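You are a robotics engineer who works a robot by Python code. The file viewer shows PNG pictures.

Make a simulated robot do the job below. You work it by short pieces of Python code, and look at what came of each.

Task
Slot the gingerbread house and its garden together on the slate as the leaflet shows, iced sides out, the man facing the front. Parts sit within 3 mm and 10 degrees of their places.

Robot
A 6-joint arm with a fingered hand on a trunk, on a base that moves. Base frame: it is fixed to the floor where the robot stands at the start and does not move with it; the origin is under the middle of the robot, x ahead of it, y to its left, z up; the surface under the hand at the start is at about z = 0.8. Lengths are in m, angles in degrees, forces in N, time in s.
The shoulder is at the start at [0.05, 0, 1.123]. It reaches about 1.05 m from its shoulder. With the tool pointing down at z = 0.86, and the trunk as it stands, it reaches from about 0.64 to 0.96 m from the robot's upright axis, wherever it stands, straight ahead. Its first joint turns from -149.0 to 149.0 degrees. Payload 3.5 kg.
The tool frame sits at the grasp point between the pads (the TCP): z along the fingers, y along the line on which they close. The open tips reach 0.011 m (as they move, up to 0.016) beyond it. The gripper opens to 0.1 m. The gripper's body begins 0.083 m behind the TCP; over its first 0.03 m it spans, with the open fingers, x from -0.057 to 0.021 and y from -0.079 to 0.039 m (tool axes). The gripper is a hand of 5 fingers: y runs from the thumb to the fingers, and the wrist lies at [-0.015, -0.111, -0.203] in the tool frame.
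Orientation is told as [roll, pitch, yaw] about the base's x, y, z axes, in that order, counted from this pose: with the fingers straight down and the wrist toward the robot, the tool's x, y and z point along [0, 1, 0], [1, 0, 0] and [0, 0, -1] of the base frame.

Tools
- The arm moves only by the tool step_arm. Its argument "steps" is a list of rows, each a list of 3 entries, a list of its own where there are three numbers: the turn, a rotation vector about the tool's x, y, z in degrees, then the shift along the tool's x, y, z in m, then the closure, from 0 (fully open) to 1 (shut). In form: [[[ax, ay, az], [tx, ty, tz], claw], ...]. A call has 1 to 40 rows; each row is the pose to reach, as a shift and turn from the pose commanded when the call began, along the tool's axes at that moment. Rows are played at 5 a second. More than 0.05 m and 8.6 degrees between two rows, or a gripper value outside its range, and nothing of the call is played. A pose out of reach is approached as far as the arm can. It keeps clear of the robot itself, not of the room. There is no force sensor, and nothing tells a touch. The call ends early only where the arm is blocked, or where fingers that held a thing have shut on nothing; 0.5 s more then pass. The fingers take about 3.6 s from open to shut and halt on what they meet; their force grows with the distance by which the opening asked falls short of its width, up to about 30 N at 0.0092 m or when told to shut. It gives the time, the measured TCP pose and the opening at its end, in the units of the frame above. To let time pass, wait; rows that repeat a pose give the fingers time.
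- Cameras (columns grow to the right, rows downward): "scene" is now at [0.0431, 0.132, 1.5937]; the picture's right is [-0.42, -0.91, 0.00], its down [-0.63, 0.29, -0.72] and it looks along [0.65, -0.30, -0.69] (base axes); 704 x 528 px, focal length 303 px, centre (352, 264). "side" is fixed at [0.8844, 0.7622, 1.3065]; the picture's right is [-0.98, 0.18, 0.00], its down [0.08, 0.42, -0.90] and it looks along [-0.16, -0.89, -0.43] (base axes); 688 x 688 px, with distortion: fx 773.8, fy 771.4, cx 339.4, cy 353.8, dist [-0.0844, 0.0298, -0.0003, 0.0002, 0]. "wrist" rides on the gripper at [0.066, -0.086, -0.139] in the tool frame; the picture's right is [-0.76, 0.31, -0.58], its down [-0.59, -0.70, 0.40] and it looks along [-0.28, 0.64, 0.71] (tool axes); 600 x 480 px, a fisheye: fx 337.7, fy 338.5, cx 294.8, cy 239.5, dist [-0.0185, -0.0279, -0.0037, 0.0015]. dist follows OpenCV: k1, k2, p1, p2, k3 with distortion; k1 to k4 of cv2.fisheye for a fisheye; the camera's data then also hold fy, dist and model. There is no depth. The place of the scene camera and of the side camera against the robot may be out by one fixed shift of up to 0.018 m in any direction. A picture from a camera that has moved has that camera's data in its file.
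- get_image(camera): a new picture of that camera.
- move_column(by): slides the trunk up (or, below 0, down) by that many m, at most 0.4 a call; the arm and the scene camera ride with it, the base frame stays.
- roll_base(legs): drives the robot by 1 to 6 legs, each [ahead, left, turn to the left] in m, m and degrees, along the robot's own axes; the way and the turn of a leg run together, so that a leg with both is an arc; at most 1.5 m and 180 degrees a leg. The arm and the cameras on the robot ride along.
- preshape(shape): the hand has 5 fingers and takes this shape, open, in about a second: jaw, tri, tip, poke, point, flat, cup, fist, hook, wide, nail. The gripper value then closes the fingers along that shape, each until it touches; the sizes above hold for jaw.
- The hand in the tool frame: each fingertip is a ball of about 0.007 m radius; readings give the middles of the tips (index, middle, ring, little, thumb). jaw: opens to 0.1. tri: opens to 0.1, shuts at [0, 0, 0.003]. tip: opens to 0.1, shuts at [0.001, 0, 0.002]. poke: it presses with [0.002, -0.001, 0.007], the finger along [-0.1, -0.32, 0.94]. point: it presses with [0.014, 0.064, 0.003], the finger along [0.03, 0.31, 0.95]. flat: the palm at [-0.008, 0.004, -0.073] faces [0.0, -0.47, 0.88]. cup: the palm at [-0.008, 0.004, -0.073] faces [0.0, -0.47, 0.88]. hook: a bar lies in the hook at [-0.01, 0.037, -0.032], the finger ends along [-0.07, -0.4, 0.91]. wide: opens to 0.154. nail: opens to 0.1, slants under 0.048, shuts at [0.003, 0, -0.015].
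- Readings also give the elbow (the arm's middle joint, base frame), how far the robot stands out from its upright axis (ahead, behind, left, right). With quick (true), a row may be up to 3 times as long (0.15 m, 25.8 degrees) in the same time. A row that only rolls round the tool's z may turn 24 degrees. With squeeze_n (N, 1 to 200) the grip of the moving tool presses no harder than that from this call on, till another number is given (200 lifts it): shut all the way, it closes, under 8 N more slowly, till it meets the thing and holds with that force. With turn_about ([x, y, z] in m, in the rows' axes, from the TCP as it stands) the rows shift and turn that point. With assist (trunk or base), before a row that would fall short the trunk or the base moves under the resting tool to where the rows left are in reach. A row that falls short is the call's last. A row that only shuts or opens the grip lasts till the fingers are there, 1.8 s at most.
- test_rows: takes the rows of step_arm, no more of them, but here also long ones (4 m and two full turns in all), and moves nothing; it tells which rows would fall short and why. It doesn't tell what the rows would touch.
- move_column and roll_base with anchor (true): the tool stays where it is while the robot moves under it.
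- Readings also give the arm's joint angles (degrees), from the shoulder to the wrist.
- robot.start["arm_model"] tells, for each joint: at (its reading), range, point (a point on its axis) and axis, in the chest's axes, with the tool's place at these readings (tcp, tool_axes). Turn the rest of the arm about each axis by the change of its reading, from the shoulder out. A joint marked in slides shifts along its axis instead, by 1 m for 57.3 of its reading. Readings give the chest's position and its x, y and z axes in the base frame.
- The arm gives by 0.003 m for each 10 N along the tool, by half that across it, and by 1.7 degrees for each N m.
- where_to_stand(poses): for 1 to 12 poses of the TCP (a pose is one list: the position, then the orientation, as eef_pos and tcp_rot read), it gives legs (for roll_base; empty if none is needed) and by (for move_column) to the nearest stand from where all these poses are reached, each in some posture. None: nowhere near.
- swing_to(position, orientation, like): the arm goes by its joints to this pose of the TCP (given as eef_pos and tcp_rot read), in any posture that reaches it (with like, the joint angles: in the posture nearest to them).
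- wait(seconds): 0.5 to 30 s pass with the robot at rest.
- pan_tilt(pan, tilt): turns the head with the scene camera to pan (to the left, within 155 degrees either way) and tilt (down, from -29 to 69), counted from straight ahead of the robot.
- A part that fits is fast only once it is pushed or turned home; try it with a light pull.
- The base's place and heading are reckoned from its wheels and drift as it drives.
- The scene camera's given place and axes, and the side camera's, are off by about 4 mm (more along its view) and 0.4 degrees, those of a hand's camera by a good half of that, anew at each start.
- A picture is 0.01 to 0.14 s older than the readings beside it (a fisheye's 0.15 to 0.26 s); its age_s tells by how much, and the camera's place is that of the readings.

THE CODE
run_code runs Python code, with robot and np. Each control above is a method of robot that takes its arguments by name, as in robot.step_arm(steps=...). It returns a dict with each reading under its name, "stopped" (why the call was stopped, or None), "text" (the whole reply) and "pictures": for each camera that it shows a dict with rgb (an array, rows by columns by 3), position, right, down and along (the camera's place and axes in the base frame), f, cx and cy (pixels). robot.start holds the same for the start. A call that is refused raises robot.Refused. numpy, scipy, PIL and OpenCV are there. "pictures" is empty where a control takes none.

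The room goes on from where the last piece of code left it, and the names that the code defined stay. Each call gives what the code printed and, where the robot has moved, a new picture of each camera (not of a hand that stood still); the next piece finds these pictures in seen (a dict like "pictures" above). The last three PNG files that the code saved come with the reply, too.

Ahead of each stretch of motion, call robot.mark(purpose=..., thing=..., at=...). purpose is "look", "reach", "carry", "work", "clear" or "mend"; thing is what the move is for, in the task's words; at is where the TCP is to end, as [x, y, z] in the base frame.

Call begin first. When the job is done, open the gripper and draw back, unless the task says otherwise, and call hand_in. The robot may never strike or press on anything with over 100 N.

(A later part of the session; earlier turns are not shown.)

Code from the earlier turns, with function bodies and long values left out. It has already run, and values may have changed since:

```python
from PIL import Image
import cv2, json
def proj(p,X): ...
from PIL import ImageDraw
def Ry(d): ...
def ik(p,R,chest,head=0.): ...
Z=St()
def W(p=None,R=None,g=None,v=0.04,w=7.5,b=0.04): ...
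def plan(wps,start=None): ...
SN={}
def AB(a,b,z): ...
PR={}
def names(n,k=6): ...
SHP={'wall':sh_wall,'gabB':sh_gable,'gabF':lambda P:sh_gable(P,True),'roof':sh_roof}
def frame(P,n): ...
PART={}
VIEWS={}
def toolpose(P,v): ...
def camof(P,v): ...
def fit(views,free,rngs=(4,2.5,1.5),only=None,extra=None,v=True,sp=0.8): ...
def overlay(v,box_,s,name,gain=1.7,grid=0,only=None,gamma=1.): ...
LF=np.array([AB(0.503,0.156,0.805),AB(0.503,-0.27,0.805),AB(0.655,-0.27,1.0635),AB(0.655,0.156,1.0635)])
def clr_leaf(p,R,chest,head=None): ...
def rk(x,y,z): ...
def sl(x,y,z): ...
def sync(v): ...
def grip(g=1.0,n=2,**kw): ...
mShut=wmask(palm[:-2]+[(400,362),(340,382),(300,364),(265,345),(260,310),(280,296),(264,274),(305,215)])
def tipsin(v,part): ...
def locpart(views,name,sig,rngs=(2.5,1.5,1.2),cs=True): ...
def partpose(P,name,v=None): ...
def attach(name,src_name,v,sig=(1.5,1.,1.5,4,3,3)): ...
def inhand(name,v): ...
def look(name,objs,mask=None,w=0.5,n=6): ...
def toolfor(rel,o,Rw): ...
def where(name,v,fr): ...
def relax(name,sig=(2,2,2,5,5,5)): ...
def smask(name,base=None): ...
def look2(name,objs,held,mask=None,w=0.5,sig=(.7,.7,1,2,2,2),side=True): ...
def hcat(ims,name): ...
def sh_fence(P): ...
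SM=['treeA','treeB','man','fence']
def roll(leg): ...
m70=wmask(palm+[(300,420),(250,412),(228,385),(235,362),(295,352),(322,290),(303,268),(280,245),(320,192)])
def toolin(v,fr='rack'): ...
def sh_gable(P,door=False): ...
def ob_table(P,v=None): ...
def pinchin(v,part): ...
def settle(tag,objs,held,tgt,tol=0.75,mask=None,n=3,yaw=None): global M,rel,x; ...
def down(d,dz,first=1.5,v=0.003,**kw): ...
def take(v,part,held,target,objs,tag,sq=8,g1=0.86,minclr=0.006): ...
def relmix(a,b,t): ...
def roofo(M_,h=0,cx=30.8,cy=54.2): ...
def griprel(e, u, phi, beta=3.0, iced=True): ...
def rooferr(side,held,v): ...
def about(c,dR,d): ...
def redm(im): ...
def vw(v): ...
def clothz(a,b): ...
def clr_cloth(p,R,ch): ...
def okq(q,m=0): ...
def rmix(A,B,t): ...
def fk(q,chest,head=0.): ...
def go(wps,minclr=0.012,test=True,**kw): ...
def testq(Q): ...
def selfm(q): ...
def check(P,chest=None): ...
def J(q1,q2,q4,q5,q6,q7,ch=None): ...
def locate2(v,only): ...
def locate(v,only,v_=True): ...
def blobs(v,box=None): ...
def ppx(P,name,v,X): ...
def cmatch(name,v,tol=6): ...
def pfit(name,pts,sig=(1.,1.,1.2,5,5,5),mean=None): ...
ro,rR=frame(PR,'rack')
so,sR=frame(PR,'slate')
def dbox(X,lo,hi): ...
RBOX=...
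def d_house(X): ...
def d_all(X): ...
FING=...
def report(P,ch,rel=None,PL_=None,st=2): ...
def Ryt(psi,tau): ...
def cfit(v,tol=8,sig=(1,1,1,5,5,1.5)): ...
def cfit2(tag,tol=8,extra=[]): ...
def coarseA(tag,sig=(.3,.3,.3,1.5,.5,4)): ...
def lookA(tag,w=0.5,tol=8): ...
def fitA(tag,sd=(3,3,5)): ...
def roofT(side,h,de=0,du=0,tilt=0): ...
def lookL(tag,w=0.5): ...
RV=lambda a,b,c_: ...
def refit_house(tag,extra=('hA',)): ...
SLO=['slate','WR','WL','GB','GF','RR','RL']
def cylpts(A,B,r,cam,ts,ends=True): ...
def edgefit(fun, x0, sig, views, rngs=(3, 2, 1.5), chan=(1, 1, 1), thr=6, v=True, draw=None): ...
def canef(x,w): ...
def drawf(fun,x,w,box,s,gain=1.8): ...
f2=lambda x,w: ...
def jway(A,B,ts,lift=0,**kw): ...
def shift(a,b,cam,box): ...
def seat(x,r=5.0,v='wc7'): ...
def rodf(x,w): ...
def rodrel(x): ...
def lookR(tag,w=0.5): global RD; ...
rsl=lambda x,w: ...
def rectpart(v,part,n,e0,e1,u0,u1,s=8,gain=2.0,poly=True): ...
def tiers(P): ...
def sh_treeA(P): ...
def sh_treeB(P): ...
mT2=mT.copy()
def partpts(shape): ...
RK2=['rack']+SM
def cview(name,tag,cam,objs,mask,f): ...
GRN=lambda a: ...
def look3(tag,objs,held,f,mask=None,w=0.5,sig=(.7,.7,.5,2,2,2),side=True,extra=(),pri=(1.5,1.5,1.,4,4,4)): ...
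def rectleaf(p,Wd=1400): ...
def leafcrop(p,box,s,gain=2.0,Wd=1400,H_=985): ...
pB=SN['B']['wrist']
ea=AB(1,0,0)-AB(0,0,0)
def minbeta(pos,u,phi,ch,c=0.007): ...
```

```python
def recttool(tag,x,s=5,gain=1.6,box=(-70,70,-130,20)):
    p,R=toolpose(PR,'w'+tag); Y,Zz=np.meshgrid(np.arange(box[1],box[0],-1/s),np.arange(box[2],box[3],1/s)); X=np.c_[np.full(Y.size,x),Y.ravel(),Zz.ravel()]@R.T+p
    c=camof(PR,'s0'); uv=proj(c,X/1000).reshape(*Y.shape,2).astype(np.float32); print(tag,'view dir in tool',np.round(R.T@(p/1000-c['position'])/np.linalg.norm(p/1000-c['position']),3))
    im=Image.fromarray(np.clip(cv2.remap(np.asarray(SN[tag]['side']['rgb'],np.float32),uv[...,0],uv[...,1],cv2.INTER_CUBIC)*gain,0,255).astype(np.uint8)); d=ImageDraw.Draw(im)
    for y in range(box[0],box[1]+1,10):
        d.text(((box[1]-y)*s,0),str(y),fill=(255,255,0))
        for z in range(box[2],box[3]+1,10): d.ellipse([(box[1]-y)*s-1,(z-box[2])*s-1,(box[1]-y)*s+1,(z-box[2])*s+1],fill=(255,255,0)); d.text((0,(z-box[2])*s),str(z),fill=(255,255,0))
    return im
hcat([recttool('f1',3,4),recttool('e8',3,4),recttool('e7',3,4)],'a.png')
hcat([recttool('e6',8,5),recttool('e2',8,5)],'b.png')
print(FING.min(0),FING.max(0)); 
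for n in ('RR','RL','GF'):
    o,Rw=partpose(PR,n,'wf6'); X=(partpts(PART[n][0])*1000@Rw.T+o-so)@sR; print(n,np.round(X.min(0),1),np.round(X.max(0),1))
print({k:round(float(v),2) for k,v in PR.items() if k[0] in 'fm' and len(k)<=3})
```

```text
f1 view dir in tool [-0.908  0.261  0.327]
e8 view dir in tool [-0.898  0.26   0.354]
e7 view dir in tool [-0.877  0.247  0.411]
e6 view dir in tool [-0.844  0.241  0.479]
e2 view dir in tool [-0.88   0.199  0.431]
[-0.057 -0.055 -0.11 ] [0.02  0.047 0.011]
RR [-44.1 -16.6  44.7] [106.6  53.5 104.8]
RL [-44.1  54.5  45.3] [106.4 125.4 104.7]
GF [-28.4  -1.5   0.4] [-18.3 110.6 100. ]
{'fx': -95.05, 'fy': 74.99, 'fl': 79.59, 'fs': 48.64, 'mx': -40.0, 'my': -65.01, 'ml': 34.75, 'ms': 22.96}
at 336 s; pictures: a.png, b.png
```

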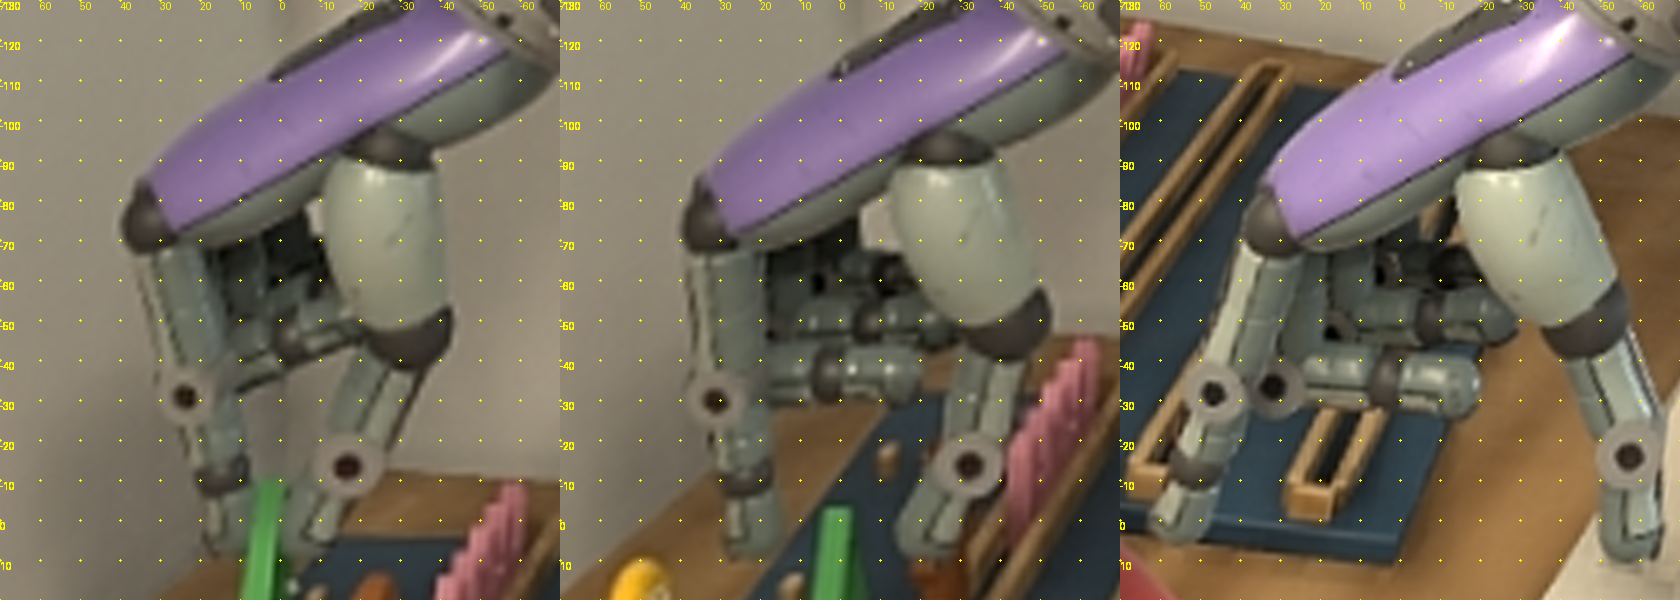

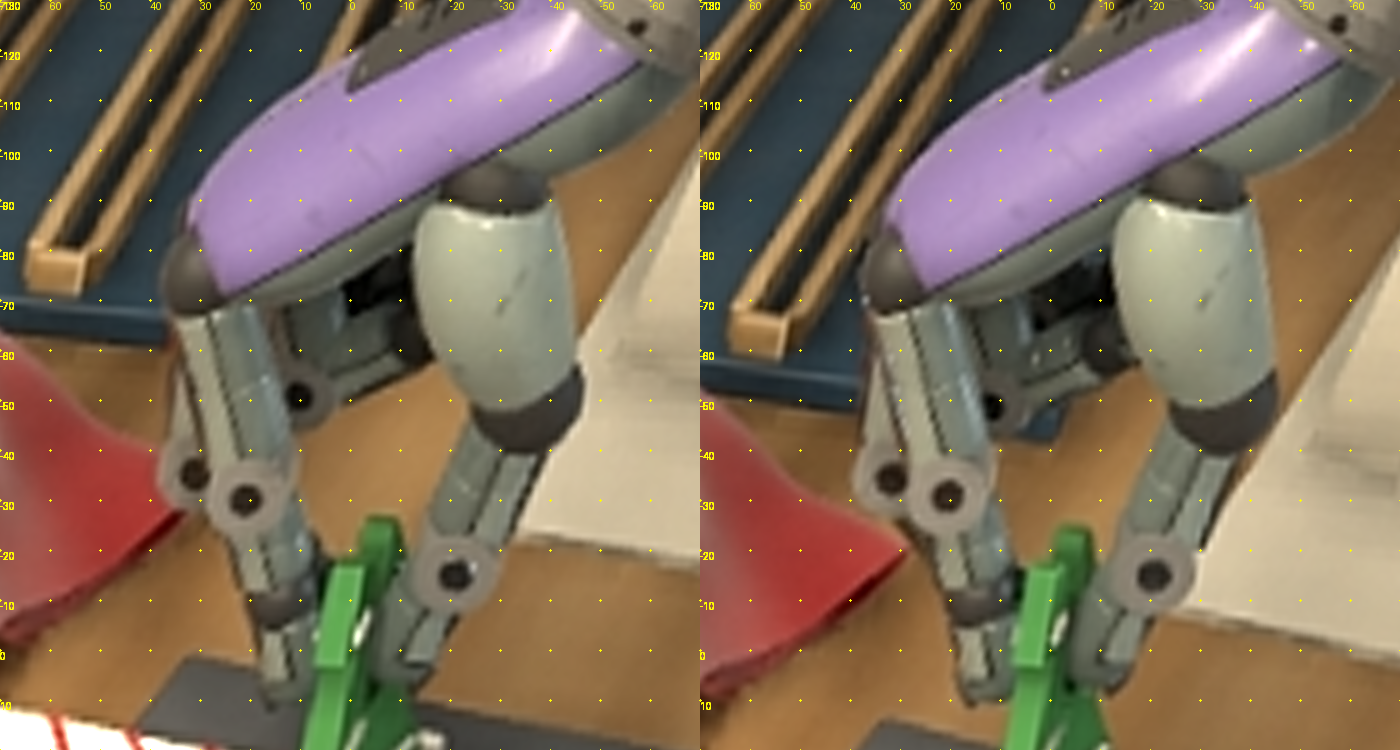

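```python
oF,RF_=partpose(PR,'fence','wf6'); where('fence','wf6','rack'); print(SHP['fence'](PR))
relF=griprel(0,37,0,11,iced=False); pG,RG=toolfor(relF,oF/1000,rR)
wps=[W(Z.p+[0,0,0.05],v=0.025,b=0.025),W(AB(0.82,0.17,0.98),R=rmix(Z.R,RG,0.55),g=0.7,b=0.1,w=8),W(AB(0.93,-0.06,0.96),RG,b=0.1,w=8),W(pG+[0,0,0.055],RG,g=0.72,b=0.03),W(pG,g=0.74,v=0.012)]
P=plan(wps); check(P); report(P,Z.chest)
print([(u,b,round(clr_leaf(*toolfor(griprel(0,u,0,b,iced=False),oF/1000,rR),Z.chest),4)) for u in (25,28) for b in (10,11,12)])
L=[]
o,R=frame(PR,'rack')
for v in VIEWS:
    if v[0]=='w' and 'fence' in VIEWS[v]['objs'] and v[-1]!='g':
        c=camof(PR,v); cp=R.T@(c['position']*1000-o); d=cp-[54,-105,25]; uv=proj(c,rk(54,-105,25))[0]
        if 0<uv[0]<600 and 0<uv[1]<480 and mShut[int(uv[1]),int(uv[0])]: L.append((abs(d[0])/np.linalg.norm(d)**2*338,v,np.sign(d[0])))
L.sort(key=lambda l:-l[0]); print(L[:6])
hcat([rectpart(l[1],'fence',3.5*l[2],-50,50,-5,45,6) for l in L[:3]],'a.png')
```

```text
fence in rack [  54.4  -105.09   -0.01] yaw,pitch,roll [0.2  0.93 0.01]
[array([[ 45.  ,   0.  ],
       [ 45.  ,  30.  ],
       [ 40.5 ,  35.  ],
       [ 36.  ,  30.  ],
       [ 36.  ,  18.  ],
       [ 24.75,  18.  ],
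       [ 24.75,  30.  ],
       [ 20.25,  35.  ],
       [ 15.75,  30.  ],
       [ 15.75,  18.  ],
       [  4.5 ,  18.  ],
       [  4.5 ,  30.  ],
       [  0.  ,  35.  ],
       [ -4.5 ,  30.  ],
       [ -4.5 ,  18.  ],
       [-15.75,  18.  ],
       [-15.75,  30.  ],
       [-20.25,  35.  ],
       [-24.75,  30.  ],
       [-24.75,  18.  ],
       [-36.  ,  18.  ],
       [-36.  ,  30.  ],
       [-40.5 ,  35.  ],
       [-45.  ,  30.  ],
       [-45.  ,   0.  ]])]
rows 25 ok True qmin [ -16.8   78.5    0.     4.9  -32.1 -106.5  -30.5] qmax [ 41.5  87.7   0.   14.3  13.1 -55.4 134.4] leaf clr 0.015 at 24 self 13.5
[0.677 0.304 0.896] [ -17.   80.    0.    8.  -25. -104.  134.] part  hand ('house', 59)
[0.681 0.3   0.936] [ -16.   83.    0.    7.  -26. -106.  131.] part  hand ('house', 92)
[0.721 0.263 0.953] [-12.  85.   0.   6. -31. -99. 111.] part  hand ('leaf', 73)
[0.762 0.224 0.964] [ -6.  86.   0.   5. -32. -89.  92.] part  hand ('leaf', 76)
[0.802 0.179 0.972] [  1.  87.   0.   5. -30. -78.  71.] part  hand ('leaf', 89)
[0.841 0.121 0.974] [ 10.  88.   0.   5. -22. -68.  47.] part  hand ('leaf', 93)
[0.877 0.05  0.97 ] [ 20.  87.   0.   6. -11. -62.  21.] part  hand ('leaf', 92)
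[ 0.911 -0.022  0.961] [ 29.  87.   0.   8.   1. -60.  -4.] part  hand ('man', 83)
[ 0.94  -0.094  0.942] [ 36.  86.   0.  11.   9. -61. -21.] part  hand ('man', 62)
[ 0.96  -0.154  0.913] [ 40.  83.   0.  13.  12. -60. -28.] part  hand ('leaf', 57)
[ 0.967 -0.173  0.882] [ 41.  81.   0.  14.  13. -58. -30.] part  hand ('fence', 26)
[ 0.967 -0.173  0.858] [ 42.  79.   0.  14.  13. -56. -30.] part  hand ('fence', 3)
[ 0.967 -0.173  0.848] [ 42.  79.   0.  14.  13. -55. -31.] part  hand ('fence', 0)
[ 0.967 -0.173  0.848] [ 42.  79.   0.  14.  13. -55. -31.] part  hand ('fence', 0)
[(25, 10, np.float64(0.006)), (25, 11, np.float64(0.0069)), (25, 12, np.float64(0.0083)), (28, 10, np.float64(0.0079)), (28, 11, np.float64(0.0088)), (28, 12, np.float64(0.0103))]
[(np.float64(0.821211862612418), 'wt', np.float64(-1.0)), (np.float64(0.7844733001307607), 'ws', np.float64(-1.0)), (np.float64(0.36314198513136625), 'wC', np.float64(-1.0)), (np.float64(0.3316634338201417), 'wE', np.float64(-1.0)), (np.float64(0.2121989961222554), 'we9', np.float64(-1.0)), (np.float64(0.20966044454682925), 'we8', np.float64(-1.0))]
at 336 s; pictures: a.png
```

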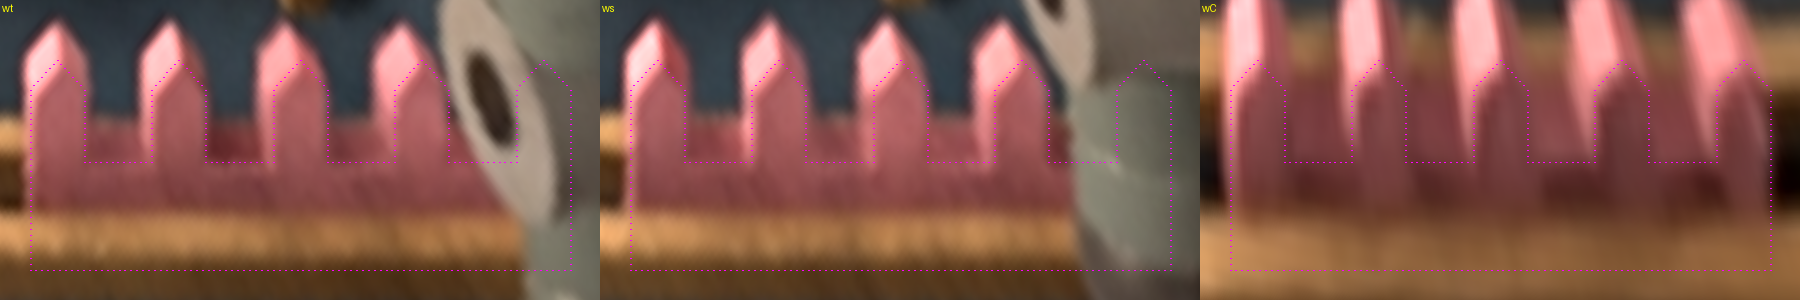

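```python
robot.mark(purpose='reach',thing='fence',at=(pG-[0,0,0.012]).tolist())
go(wps,minclr=0.010)
look('f7',RK2,m70); relax('fence',(.7,1.5,.2,.2,1,.7)); locpart(['wf7'],'fence',[.5,.8,0,0,0,.4]); tipsin('wf7','fence'); print(pinchin('wf7','fence')[0])
overlay('wf7',(130,170,400,440),4,'a.png')
cview('sf7g','f7','side',SLO,smask('f7'),GRN); relax('TB',(.7,.7,1,1,1.5,1.5)); fit(['sf7g'],names('TA_')+names('TB_'),rngs=(1.5,1.2),only=['TA','TB']); where('TA','wf7','slate'); where('TB','wf7','slate')
overlay('sf7g',(310,385,390,450),8,'b.png',gain=1.3)
```

```text
rows 25 ok True qmin [ -16.8   78.5    0.     4.9  -32.1 -106.5  -30.5] qmax [ 41.5  87.7   0.   14.3  13.1 -55.4 134.4] leaf clr 0.015 at 24 self 13.5
t 341.7 stopped None pos [0.8019, -0.5687, 0.8488] [0.1, 10.9, -16.7] gap 0.0266 q [42.0, 78.5, 0.0, 14.3, 13.4, -55.4, -30.9] chest [0.1487, -0.0817, 1.2153] err mm [-1.1 -3.2  0.3] deg [ 0.07 -0.12 -0.08]
gap 0.0266 [[-0.0001, 0.021, 0.0039], [-0.0082, -0.0122, -0.0333], [0.0004, -0.0228, 0.003]]
coarse 0.67 -> 0.77 [-0.7  1.1 -0.2]
wf7 rack 462/469 0.16
vf7_0=-1.34(0.15)  vf7_1=2.12(0.34)  vf7_2=-0.14(0.21)  vf7_3=0.01(0.10)  vf7_4=0.05(0.09)  vf7_5=-0.07(0.05)
coarse 0.65 -> 0.67 [-0.2 -0.1  0.1]
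wf7 fence 120/147 0.26
fence_0=54.12(0.25)  fence_1=-105.11(0.15)  fence_2=-0.02(0.19)  fence_3=0.04(0.19)  fence_4=1.25(0.50)  fence_5=0.33(0.21)
tips in part frame (idx,mid,thumb) [[17.9, -2.4, 31.9], [-8.6, -10.3, 74.2], [-25.2, -1.6, 40.2]]
[-2.7403 -2.1459 36.0367]
sf7g TA 31/34 0.31|TB 65/86 0.13
TA in slate [ 59.77 -90.16   0.04] yaw,pitch,roll [-0.06 -0.32  0.3 ]
TB in slate [ 60.47 -89.67   0.62] yaw,pitch,roll [-88.36   0.24   0.02]
at 342 s; pictures: scene, wrist, side, a.png, b.png
```

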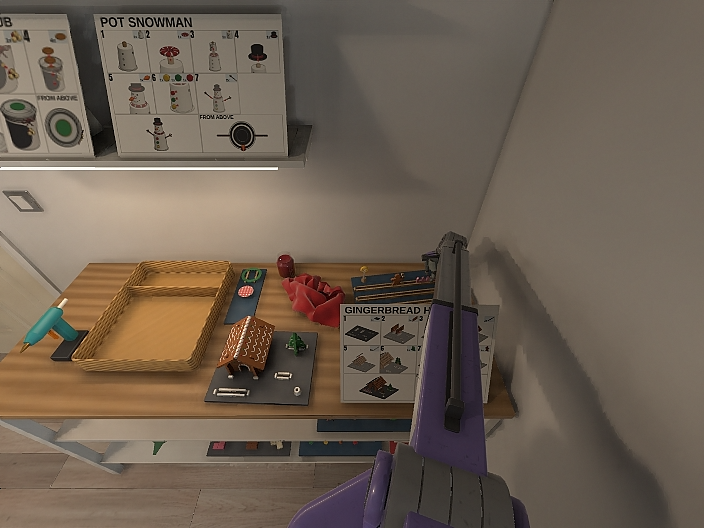

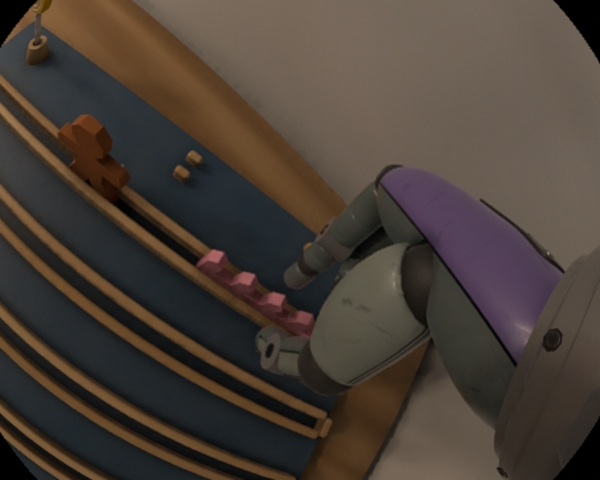

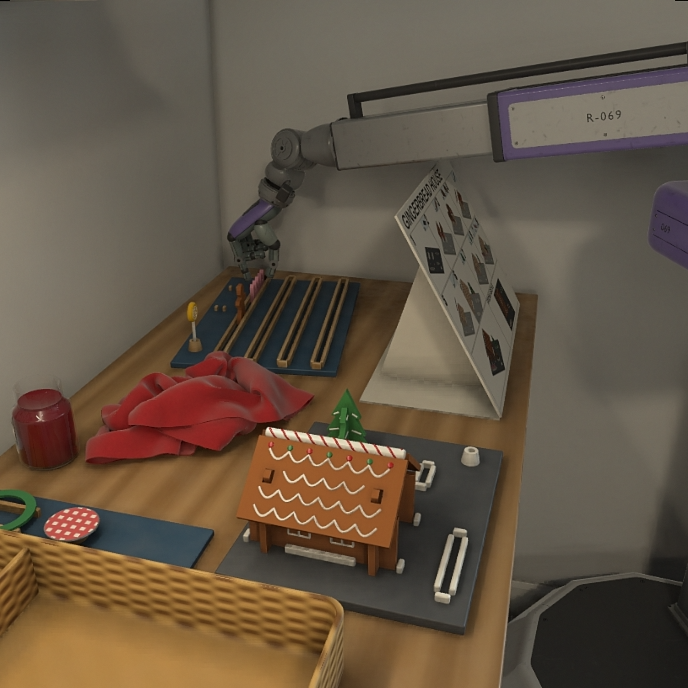

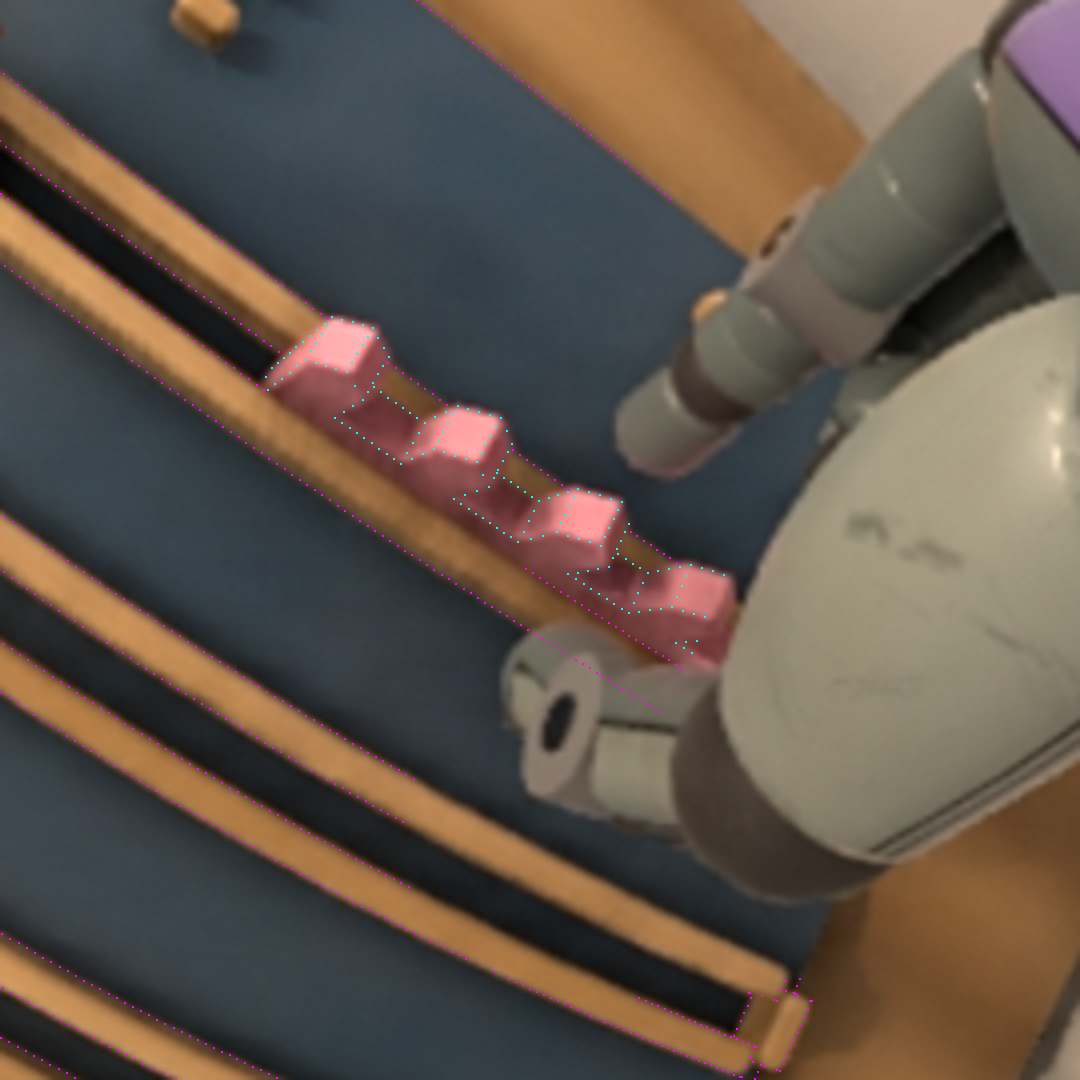

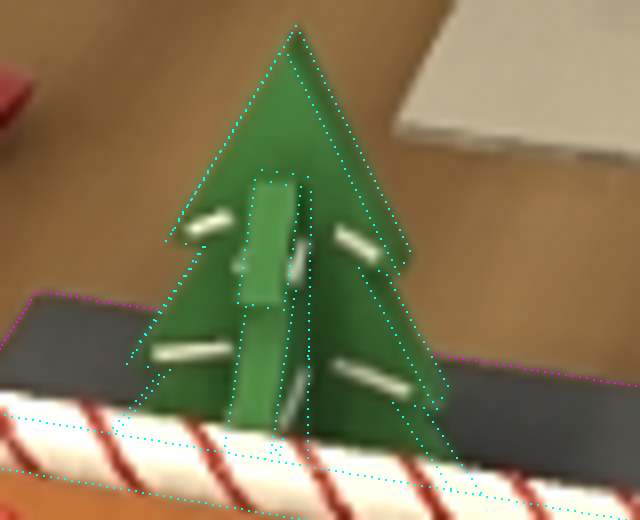

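```python
sync('wf7'); c,Rw=pinchin('wf7','fence')
go([W(Z.p+Rw@(np.array([0.0,-0.3,25])-c)/1000,g=0.85,v=0.003)],minclr=0.005)
look('f8',RK2,mT2,w=0); tipsin('wf8','fence'); c,Rw=pinchin('wf8','fence'); print(c)
if abs(c[1]+0.6)<1.3 and abs(c[2]-25)<2:
    grip(1.0,2,squeeze_n=8)
    look('f9',RK2,mT2,w=0); relax('fence',[1,1.5,.5,1,8,1]); locpart(['wf9'],'fence',[.7,.7,0,0,4,.5]); tipsin('wf9','fence'); where('fence','wf9','rack')
    overlay('wf9',(170,220,350,400),5,'a.png')
```

```text
sync [-2.71 -1.49 -0.63] [ 0.01 -0.04 -0.07]
rows 7 ok True qmin [ 41.4  77.5   0.   14.3  13.2 -55.2 -30.6] qmax [ 41.6  78.3   0.   14.5  13.2 -54.4 -30.6] leaf clr 0.007 at 6 self 64.8
t 345.1 stopped None pos [0.8045, -0.5677, 0.8367] [0.1, 10.9, -16.7] gap 0.021 q [41.8, 77.8, 0.0, 14.6, 13.4, -54.6, -30.8] chest [0.1487, -0.0817, 1.2153] err mm [ 1.3 -1.8 -0.1] deg [ 0.06 -0.09 -0.01]
gap 0.021 [[0.001, 0.0149, 0.0032], [-0.0082, -0.0122, -0.0333], [-0.0001, -0.0172, 0.0025]]
coarse 0.77 -> 0.78 [ 0.2  0.8 -0.4]
wf8 rack 445/446 0.13
vf8_0=-0.53(0.13)  vf8_1=1.66(0.34)  vf8_2=-0.01(0.21)  vf8_3=0.02(0.10)  vf8_4=0.04(0.09)  vf8_5=-0.02(0.04)
tips in part frame (idx,mid,thumb) [[15.9, 0.6, 23.2], [-4.7, -8.4, 63.7], [-15.7, -0.3, 29.3]]
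[ 1.1471 -0.2778 25.5848]
t 348.0 stopped None pos [0.8044, -0.5672, 0.8364] [0.1, 10.9, -16.7] gap 0.0029 q [41.8, 77.7, 0.0, 14.6, 13.4, -54.6, -30.8] chest [0.1484, -0.0817, 1.2153] err mm [ 1.2 -1.3 -0.4] deg [ 0.06 -0.09 -0.01]
[[0.0019, 0.0114, 0.0037], [-0.0081, -0.0136, -0.0382], [-0.0228, -0.0202, -0.0532], [-0.0317, -0.0179, -0.0617], [0.0012, -0.0059, 0.0029]]
gap 0.0029 [[0.0019, 0.0114, 0.0037], [-0.0081, -0.0136, -0.0382], [0.0012, -0.0059, 0.0029]]
coarse 0.74 -> 0.78 [-0.6  0.3  0.4]
wf9 rack 446/447 0.13
vf9_0=-1.43(0.13)  vf9_1=0.87(0.34)  vf9_2=0.58(0.21)  vf9_3=-0.00(0.10)  vf9_4=0.04(0.09)  vf9_5=-0.07(0.04)
coarse 0.45 -> 0.61 [ 1.   0.4  6.1 -0.3]
wf9 fence 112/139 0.37
fence_0=54.96(0.42)  fence_1=-105.15(0.23)  fence_2=-0.08(0.44)  fence_3=0.65(0.40)  fence_4=8.89(0.80)  fence_5=0.71(0.36)
tips in part frame (idx,mid,thumb) [[7.5, 1.5, 24.4], [-16.1, -7.8, 67.3], [-9.8, 1.0, 25.9]]
fence in rack [  54.96 -105.15   -0.08] yaw,pitch,roll [0.77 8.88 0.71]
at 348 s; pictures: scene, wrist, side, a.png
```

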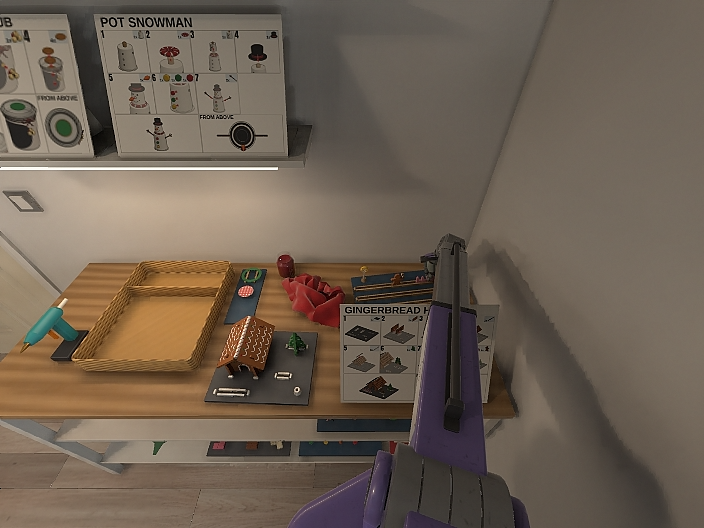

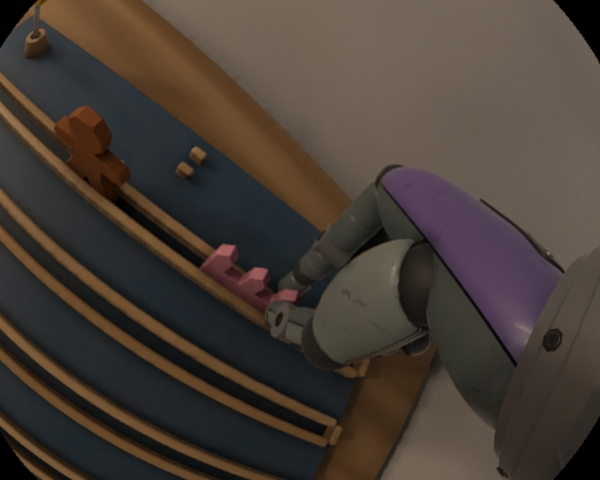

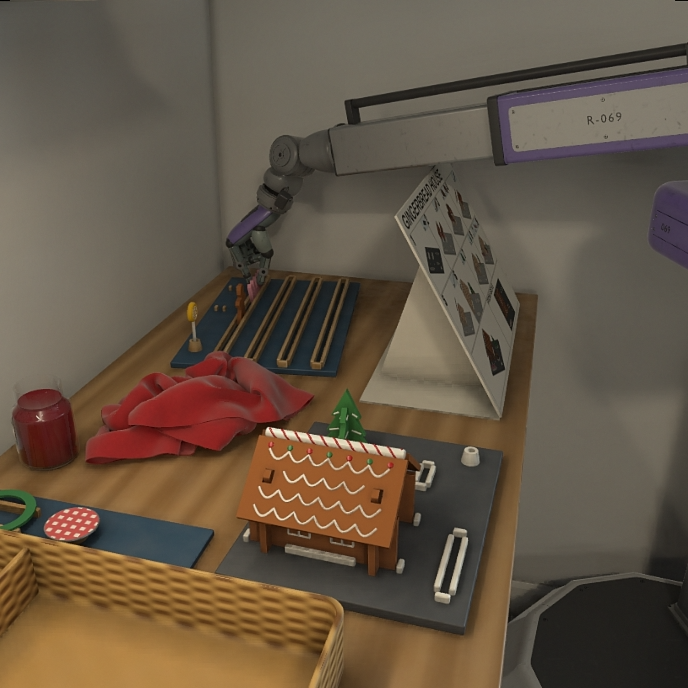

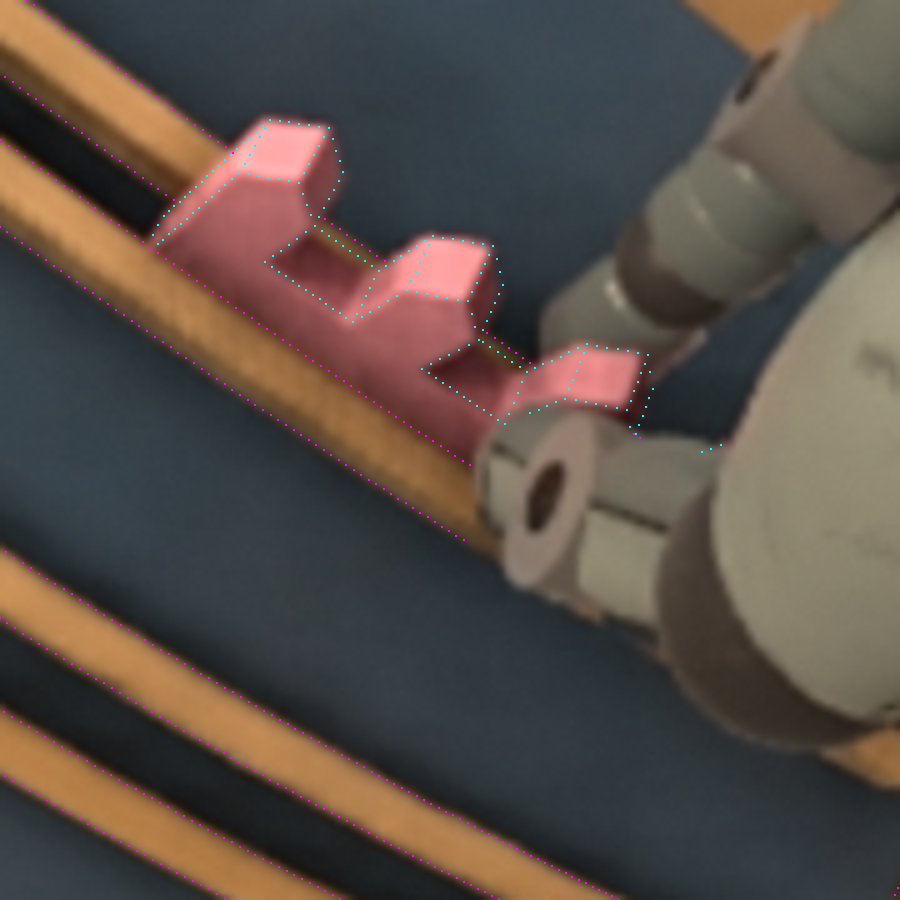

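```python
attach('hE','fence','wf9'); inhand('hE','wf9'); sync('wf9')
SM.remove('fence'); RK2=['rack']+SM; RBOX.pop('fence')
robot.mark(purpose='carry',thing='fence',at=(sl(-97,75,28)).tolist())
go([W(Z.p+rR@np.array([2,0,13])/1000,v=0.004,b=0.005),W(Z.p+rR@np.array([0,3,50])/1000,v=0.015)],minclr=0.005)
x,rel=look2('g1',RK2+['hE'],'hE',mask=mT2,side=False,sig=(1,1,1,5,3,4)); tipsin('wg1','hE')
overlay('wg1',(170,220,350,400),5,'a.png')
```

```text
pinch point in part [-3.89 -0.24 25.58] normal in tool [ 0.8 87.7 -2.1] e in tool [89.  -0.8 -0.5]
sync [ 0.26 -0.38  0.53] [0.03 0.02 0.01]
rows 8 ok True qmin [ 41.1  77.6   0.   13.9  12.6 -58.2 -30.5] qmax [ 41.3  81.4   0.   14.5  13.2 -54.5 -29.3] leaf clr 0.009 at 0 self 61.8
t 349.9 stopped None pos [0.8062, -0.5646, 0.8857] [0.1, 10.9, -16.7] gap 0.0062 q [41.5, 81.5, 0.0, 14.0, 12.7, -58.2, -29.5] chest [0.1487, -0.0817, 1.2153] err mm [ 1.9 -1.2 -1.6] deg [ 0.03 -0.1  -0.02]
gap 0.0062 [[0.0008, 0.0141, 0.0021], [-0.0088, -0.0147, -0.0484], [0.0011, -0.005, 0.0021]]
coarse 0.69 -> 0.80 [-1.   1.3 -0.5]
wg1 rack 582/620 0.14
vg1_0=-1.67(0.18)  vg1_1=1.77(0.37)  vg1_2=-0.18(0.24)  vg1_3=0.06(0.10)  vg1_4=0.04(0.09)  vg1_5=-0.07(0.04)
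coarse 0.55 -> 0.68 [ 0.3  1.6 -0.1  1.  -0.5  0.1]
wg1 hE 138/168 0.33
hE_0=-0.39(0.17)  hE_1=2.64(0.38)  hE_2=0.62(0.62)  hE_3=1.66(0.36)  hE_4=-0.55(0.40)  hE_5=-0.41(0.38)
wg1 rack 581/622 0.15|man 100/121 0.36|hE 137/166 0.34
pinch point in part [-6.53  0.21 26.26] normal in tool [ 1.2 88.7 -0.4] e in tool [88.8 -1.2 -0. ]
hE in rack [  57.44 -102.28   47.28] yaw,pitch,roll [ 1.14 10.56  0.31]
sync [ 0.86  0.23 -1.51] [ 0.01 -0.02 -0.05]
tips in part frame (idx,mid,thumb) [[7.6, 0.7, 27.1], [-21.0, -8.3, 77.8], [-11.5, 1.4, 27.2]]
at 350 s; pictures: scene, wrist, side, a.png
```

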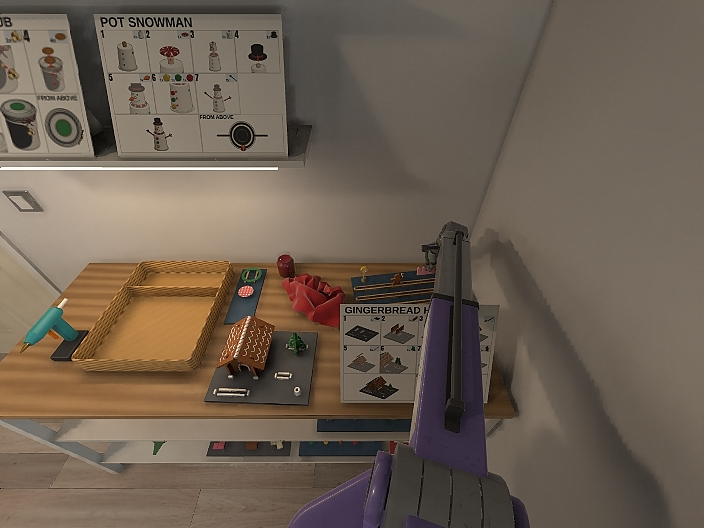

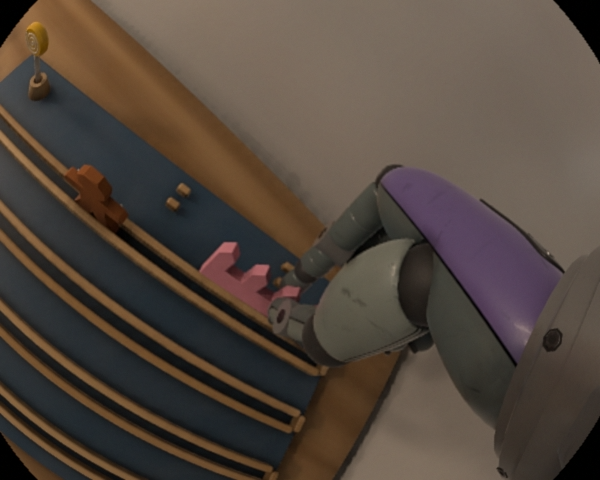

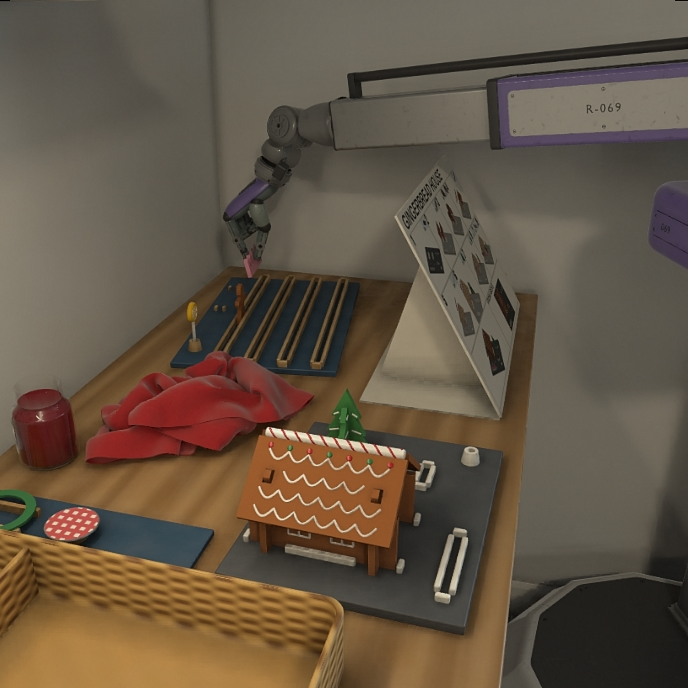

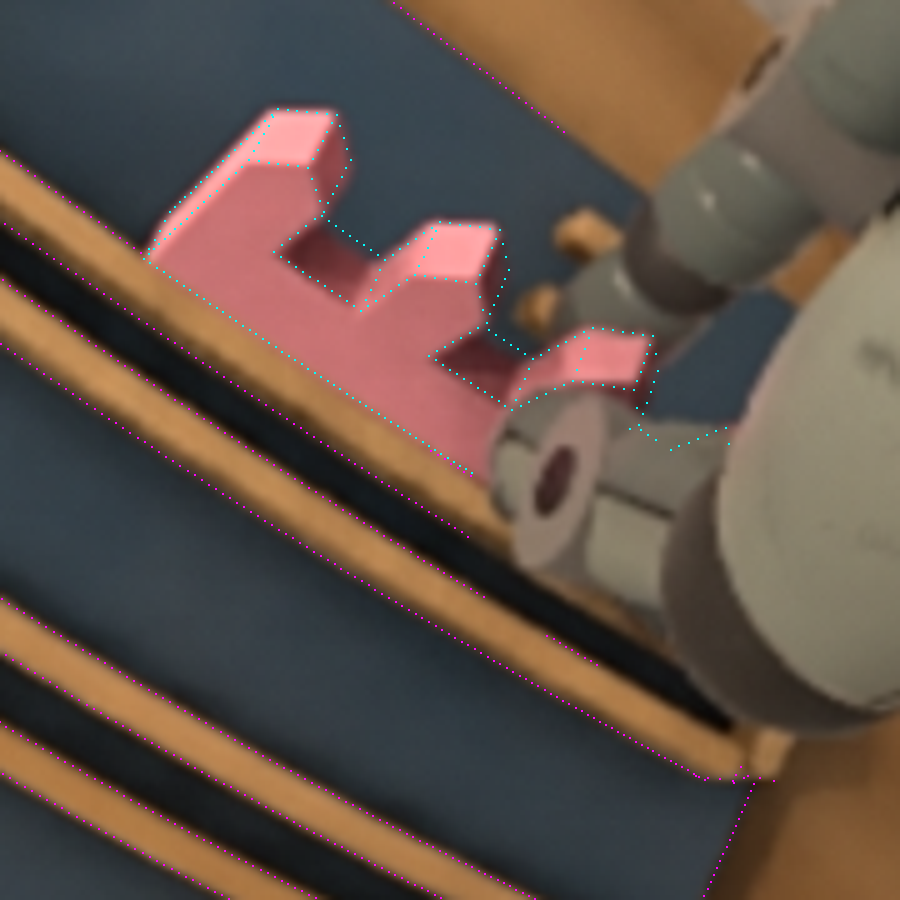

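```python
PT=partpts('fence')
d_house0=d_house
GBOX={'tree':((29,-121,0),(91,-59,30)),'tree2':((43,-107,0),(77,-73,87))}
def boxd(Y,lo,hi): return np.linalg.norm(np.maximum(np.maximum(np.array(lo)-Y,Y-np.array(hi)),0),axis=1)
def d_house(X):
    Y=(X*1000-so)@sR; return np.minimum.reduce([d_house0(X)]+[boxd(Y,*b) for b in GBOX.values()])
pH,RH=toolfor(rel,sl(-95.5,75,15),sR@Ry(-1))
pU,RU=toolfor(rel,sl(-118,75,75),sR@Ry(-1))
wps=[W(AB(0.955,-0.14,0.945),v=0.035,b=0.04),W(AB(0.80,0.20,0.985),R=rmix(Z.R,RU,0.3),v=0.045,b=0.15),W(sl(30,30,185),R=rmix(Z.R,RU,0.7),v=0.045,b=0.08),W(sl(-112,75,175),RU,v=0.035,b=0.05),W(pU,RU,v=0.025,b=0.03),W(pH+[0,0,0.02],RH,v=0.015,b=0.015),W(pH,RH,v=0.007)]
P=plan(wps); check(P); report(P,Z.chest,rel,PT)
```

```text
rows 31 ok True qmin [-44.6  72.2   0.    0.7 -39.7 -74.4 -28.9] qmax [ 40.9  88.6   0.   13.8  12.4 -58.4  85.7] leaf clr 0.044 at 0 self 45.6
[ 0.966 -0.167  0.892] [ 41.  82.   0.  14.  12. -58. -29.] part ('rails', 42) hand ('leaf', 44)
[ 0.953 -0.137  0.937] [ 39.  85.   0.  12.  11. -61. -26.] part ('man', 38) hand ('leaf', 74)
[ 0.918 -0.059  0.955] [ 33.  86.   0.   9.   8. -61. -18.] part ('man', 55) hand ('man', 76)
[0.881 0.023 0.964] [ 25.  87.   0.   6.   4. -59.  -9.] part ('man', 78) hand ('leaf', 88)
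[0.843 0.104 0.974] [ 17.  87.   0.   4.  -1. -59.   2.] part ('cloth', 108) hand ('leaf', 93)
[0.802 0.184 0.981] [  7.  88.   0.   3.  -7. -59.  14.] part ('cloth', 105) hand ('leaf', 89)
[0.757 0.262 0.988] [ -3.  88.   0.   2. -14. -61.  28.] part ('house', 85) hand ('leaf', 91)
[0.707 0.338 0.992] [-14.  89.   0.   2. -21. -63.  41.] part ('house', 66) hand ('house', 86)
[0.653 0.405 0.994] [-24.  89.   0.   2. -27. -67.  54.] part ('house', 48) hand ('house', 70)
[0.589 0.444 0.991] [-33.  88.   0.   1. -32. -71.  65.] part ('house', 46) hand ('house', 65)
[0.526 0.466 0.981] [-41.  86.   0.   1. -36. -74.  75.] part ('house', 40) hand ('house', 55)
[0.501 0.472 0.938] [-45.  81.   0.   1. -38. -72.  81.] part ('house', 65) hand ('house', 55)
[0.506 0.472 0.9  ] [-44.  77.   0.   1. -38. -69.  84.] part ('house', 60) hand ('house', 24)
[0.518 0.472 0.876] [-43.  74.   0.   2. -39. -66.  84.] part ('cloth', 46) hand ('house', 13)
[0.519 0.472 0.86 ] [-43.  73.   0.   2. -40. -64.  85.] part ('cloth', 31) hand ('house', 11)
[0.519 0.472 0.855] [-43.  72.   0.   2. -40. -64.  86.] part ('cloth', 26) hand ('house', 11)
[0.519 0.472 0.855] [-43.  72.   0.   2. -40. -64.  86.] part ('cloth', 26) hand ('house', 11)
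at 350 s; pictures: none, as the robot has not moved
```

```python
go(wps)
x,rel=look2('g2',SLO+['hE'],'hE',mask=mT2,sig=(1,1,1,3,3,3)); tipsin('wg2','hE')
overlay('wg2',(150,220,400,420),4,'a.png')
u=proj(camof(PR,'sg2'),sl(-85,75,50))[0].astype(int); overlay('sg2',(u[0]-90,u[1]-120,u[0]+70,u[1]+100),4.5,'b.png',gain=1.3)
```

```text
rows 31 ok True qmin [-44.6  72.2   0.    0.7 -39.7 -74.4 -28.9] qmax [ 40.9  88.6   0.   13.8  12.4 -58.4  85.7] leaf clr 0.044 at 0 self 45.6
t 357.5 stopped None pos [0.6714, 0.2061, 0.856] [-0.2, -0.3, -27.8] gap 0.0062 q [-42.0, 72.5, 0.0, 2.0, -39.3, -63.9, 84.7] chest [0.1493, -0.0802, 1.2138] err mm [ 1.2 -2.   1.2] deg [-0.04  0.34  0.29]
gap 0.0062 [[0.0008, 0.0141, 0.0021], [-0.0088, -0.0147, -0.0484], [0.0011, -0.005, 0.0021]]
coarse 0.60 -> 0.71 [-0.4  1.4  0.2]
wg2 slate 305/314 0.15
vg2_0=-1.47(0.15)  vg2_1=1.59(0.12)  vg2_2=-0.03(0.35)  vg2_3=-0.05(0.11)  vg2_4=-0.00(0.09)  vg2_5=-0.08(0.04)
coarse 0.73 -> 0.75 [ 0.2  0.1  0.2  1.1  0.5 -0.6]
wg2 hE 141/170 0.23
hE_0=-0.52(0.16)  hE_1=2.97(0.36)  hE_2=0.92(0.62)  hE_3=3.39(0.34)  hE_4=-0.31(0.40)  hE_5=-0.48(0.36)
wg2 slate 305/306 0.19|WL 55/58 0.16|GB 17/27 0.56|GF 64/71 0.39|RR 34/49 0.57|RL 140/164 0.53|hE 139/170 0.28
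sg2 slate 298/299 0.14|WR 40/41 0.42|WL 55/56 0.18|GB 42/47 0.12|GF 46/48 0.10|RR 53/63 0.50|RL 241/254 0.32|TA 31/34 0.25|TB 75/86 0.25|hE 70/84 0.45
pinch point in part [-6.49  0.19 25.94] normal in tool [ 1.3 88.3  1.1] e in tool [88.7 -1.3 -0.1]
hE in slate [-97.02  75.31  17.38] yaw,pitch,roll [ 0.31  0.88 -0.36]
sync [-0.34  0.67  2.27] [-0.21  0.55  0.24]
tips in part frame (idx,mid,thumb) [[7.6, 0.7, 27.1], [-22.3, -8.2, 77.1], [-11.5, 1.4, 26.7]]
at 358 s; pictures: scene, wrist, side, a.png, b.png
```

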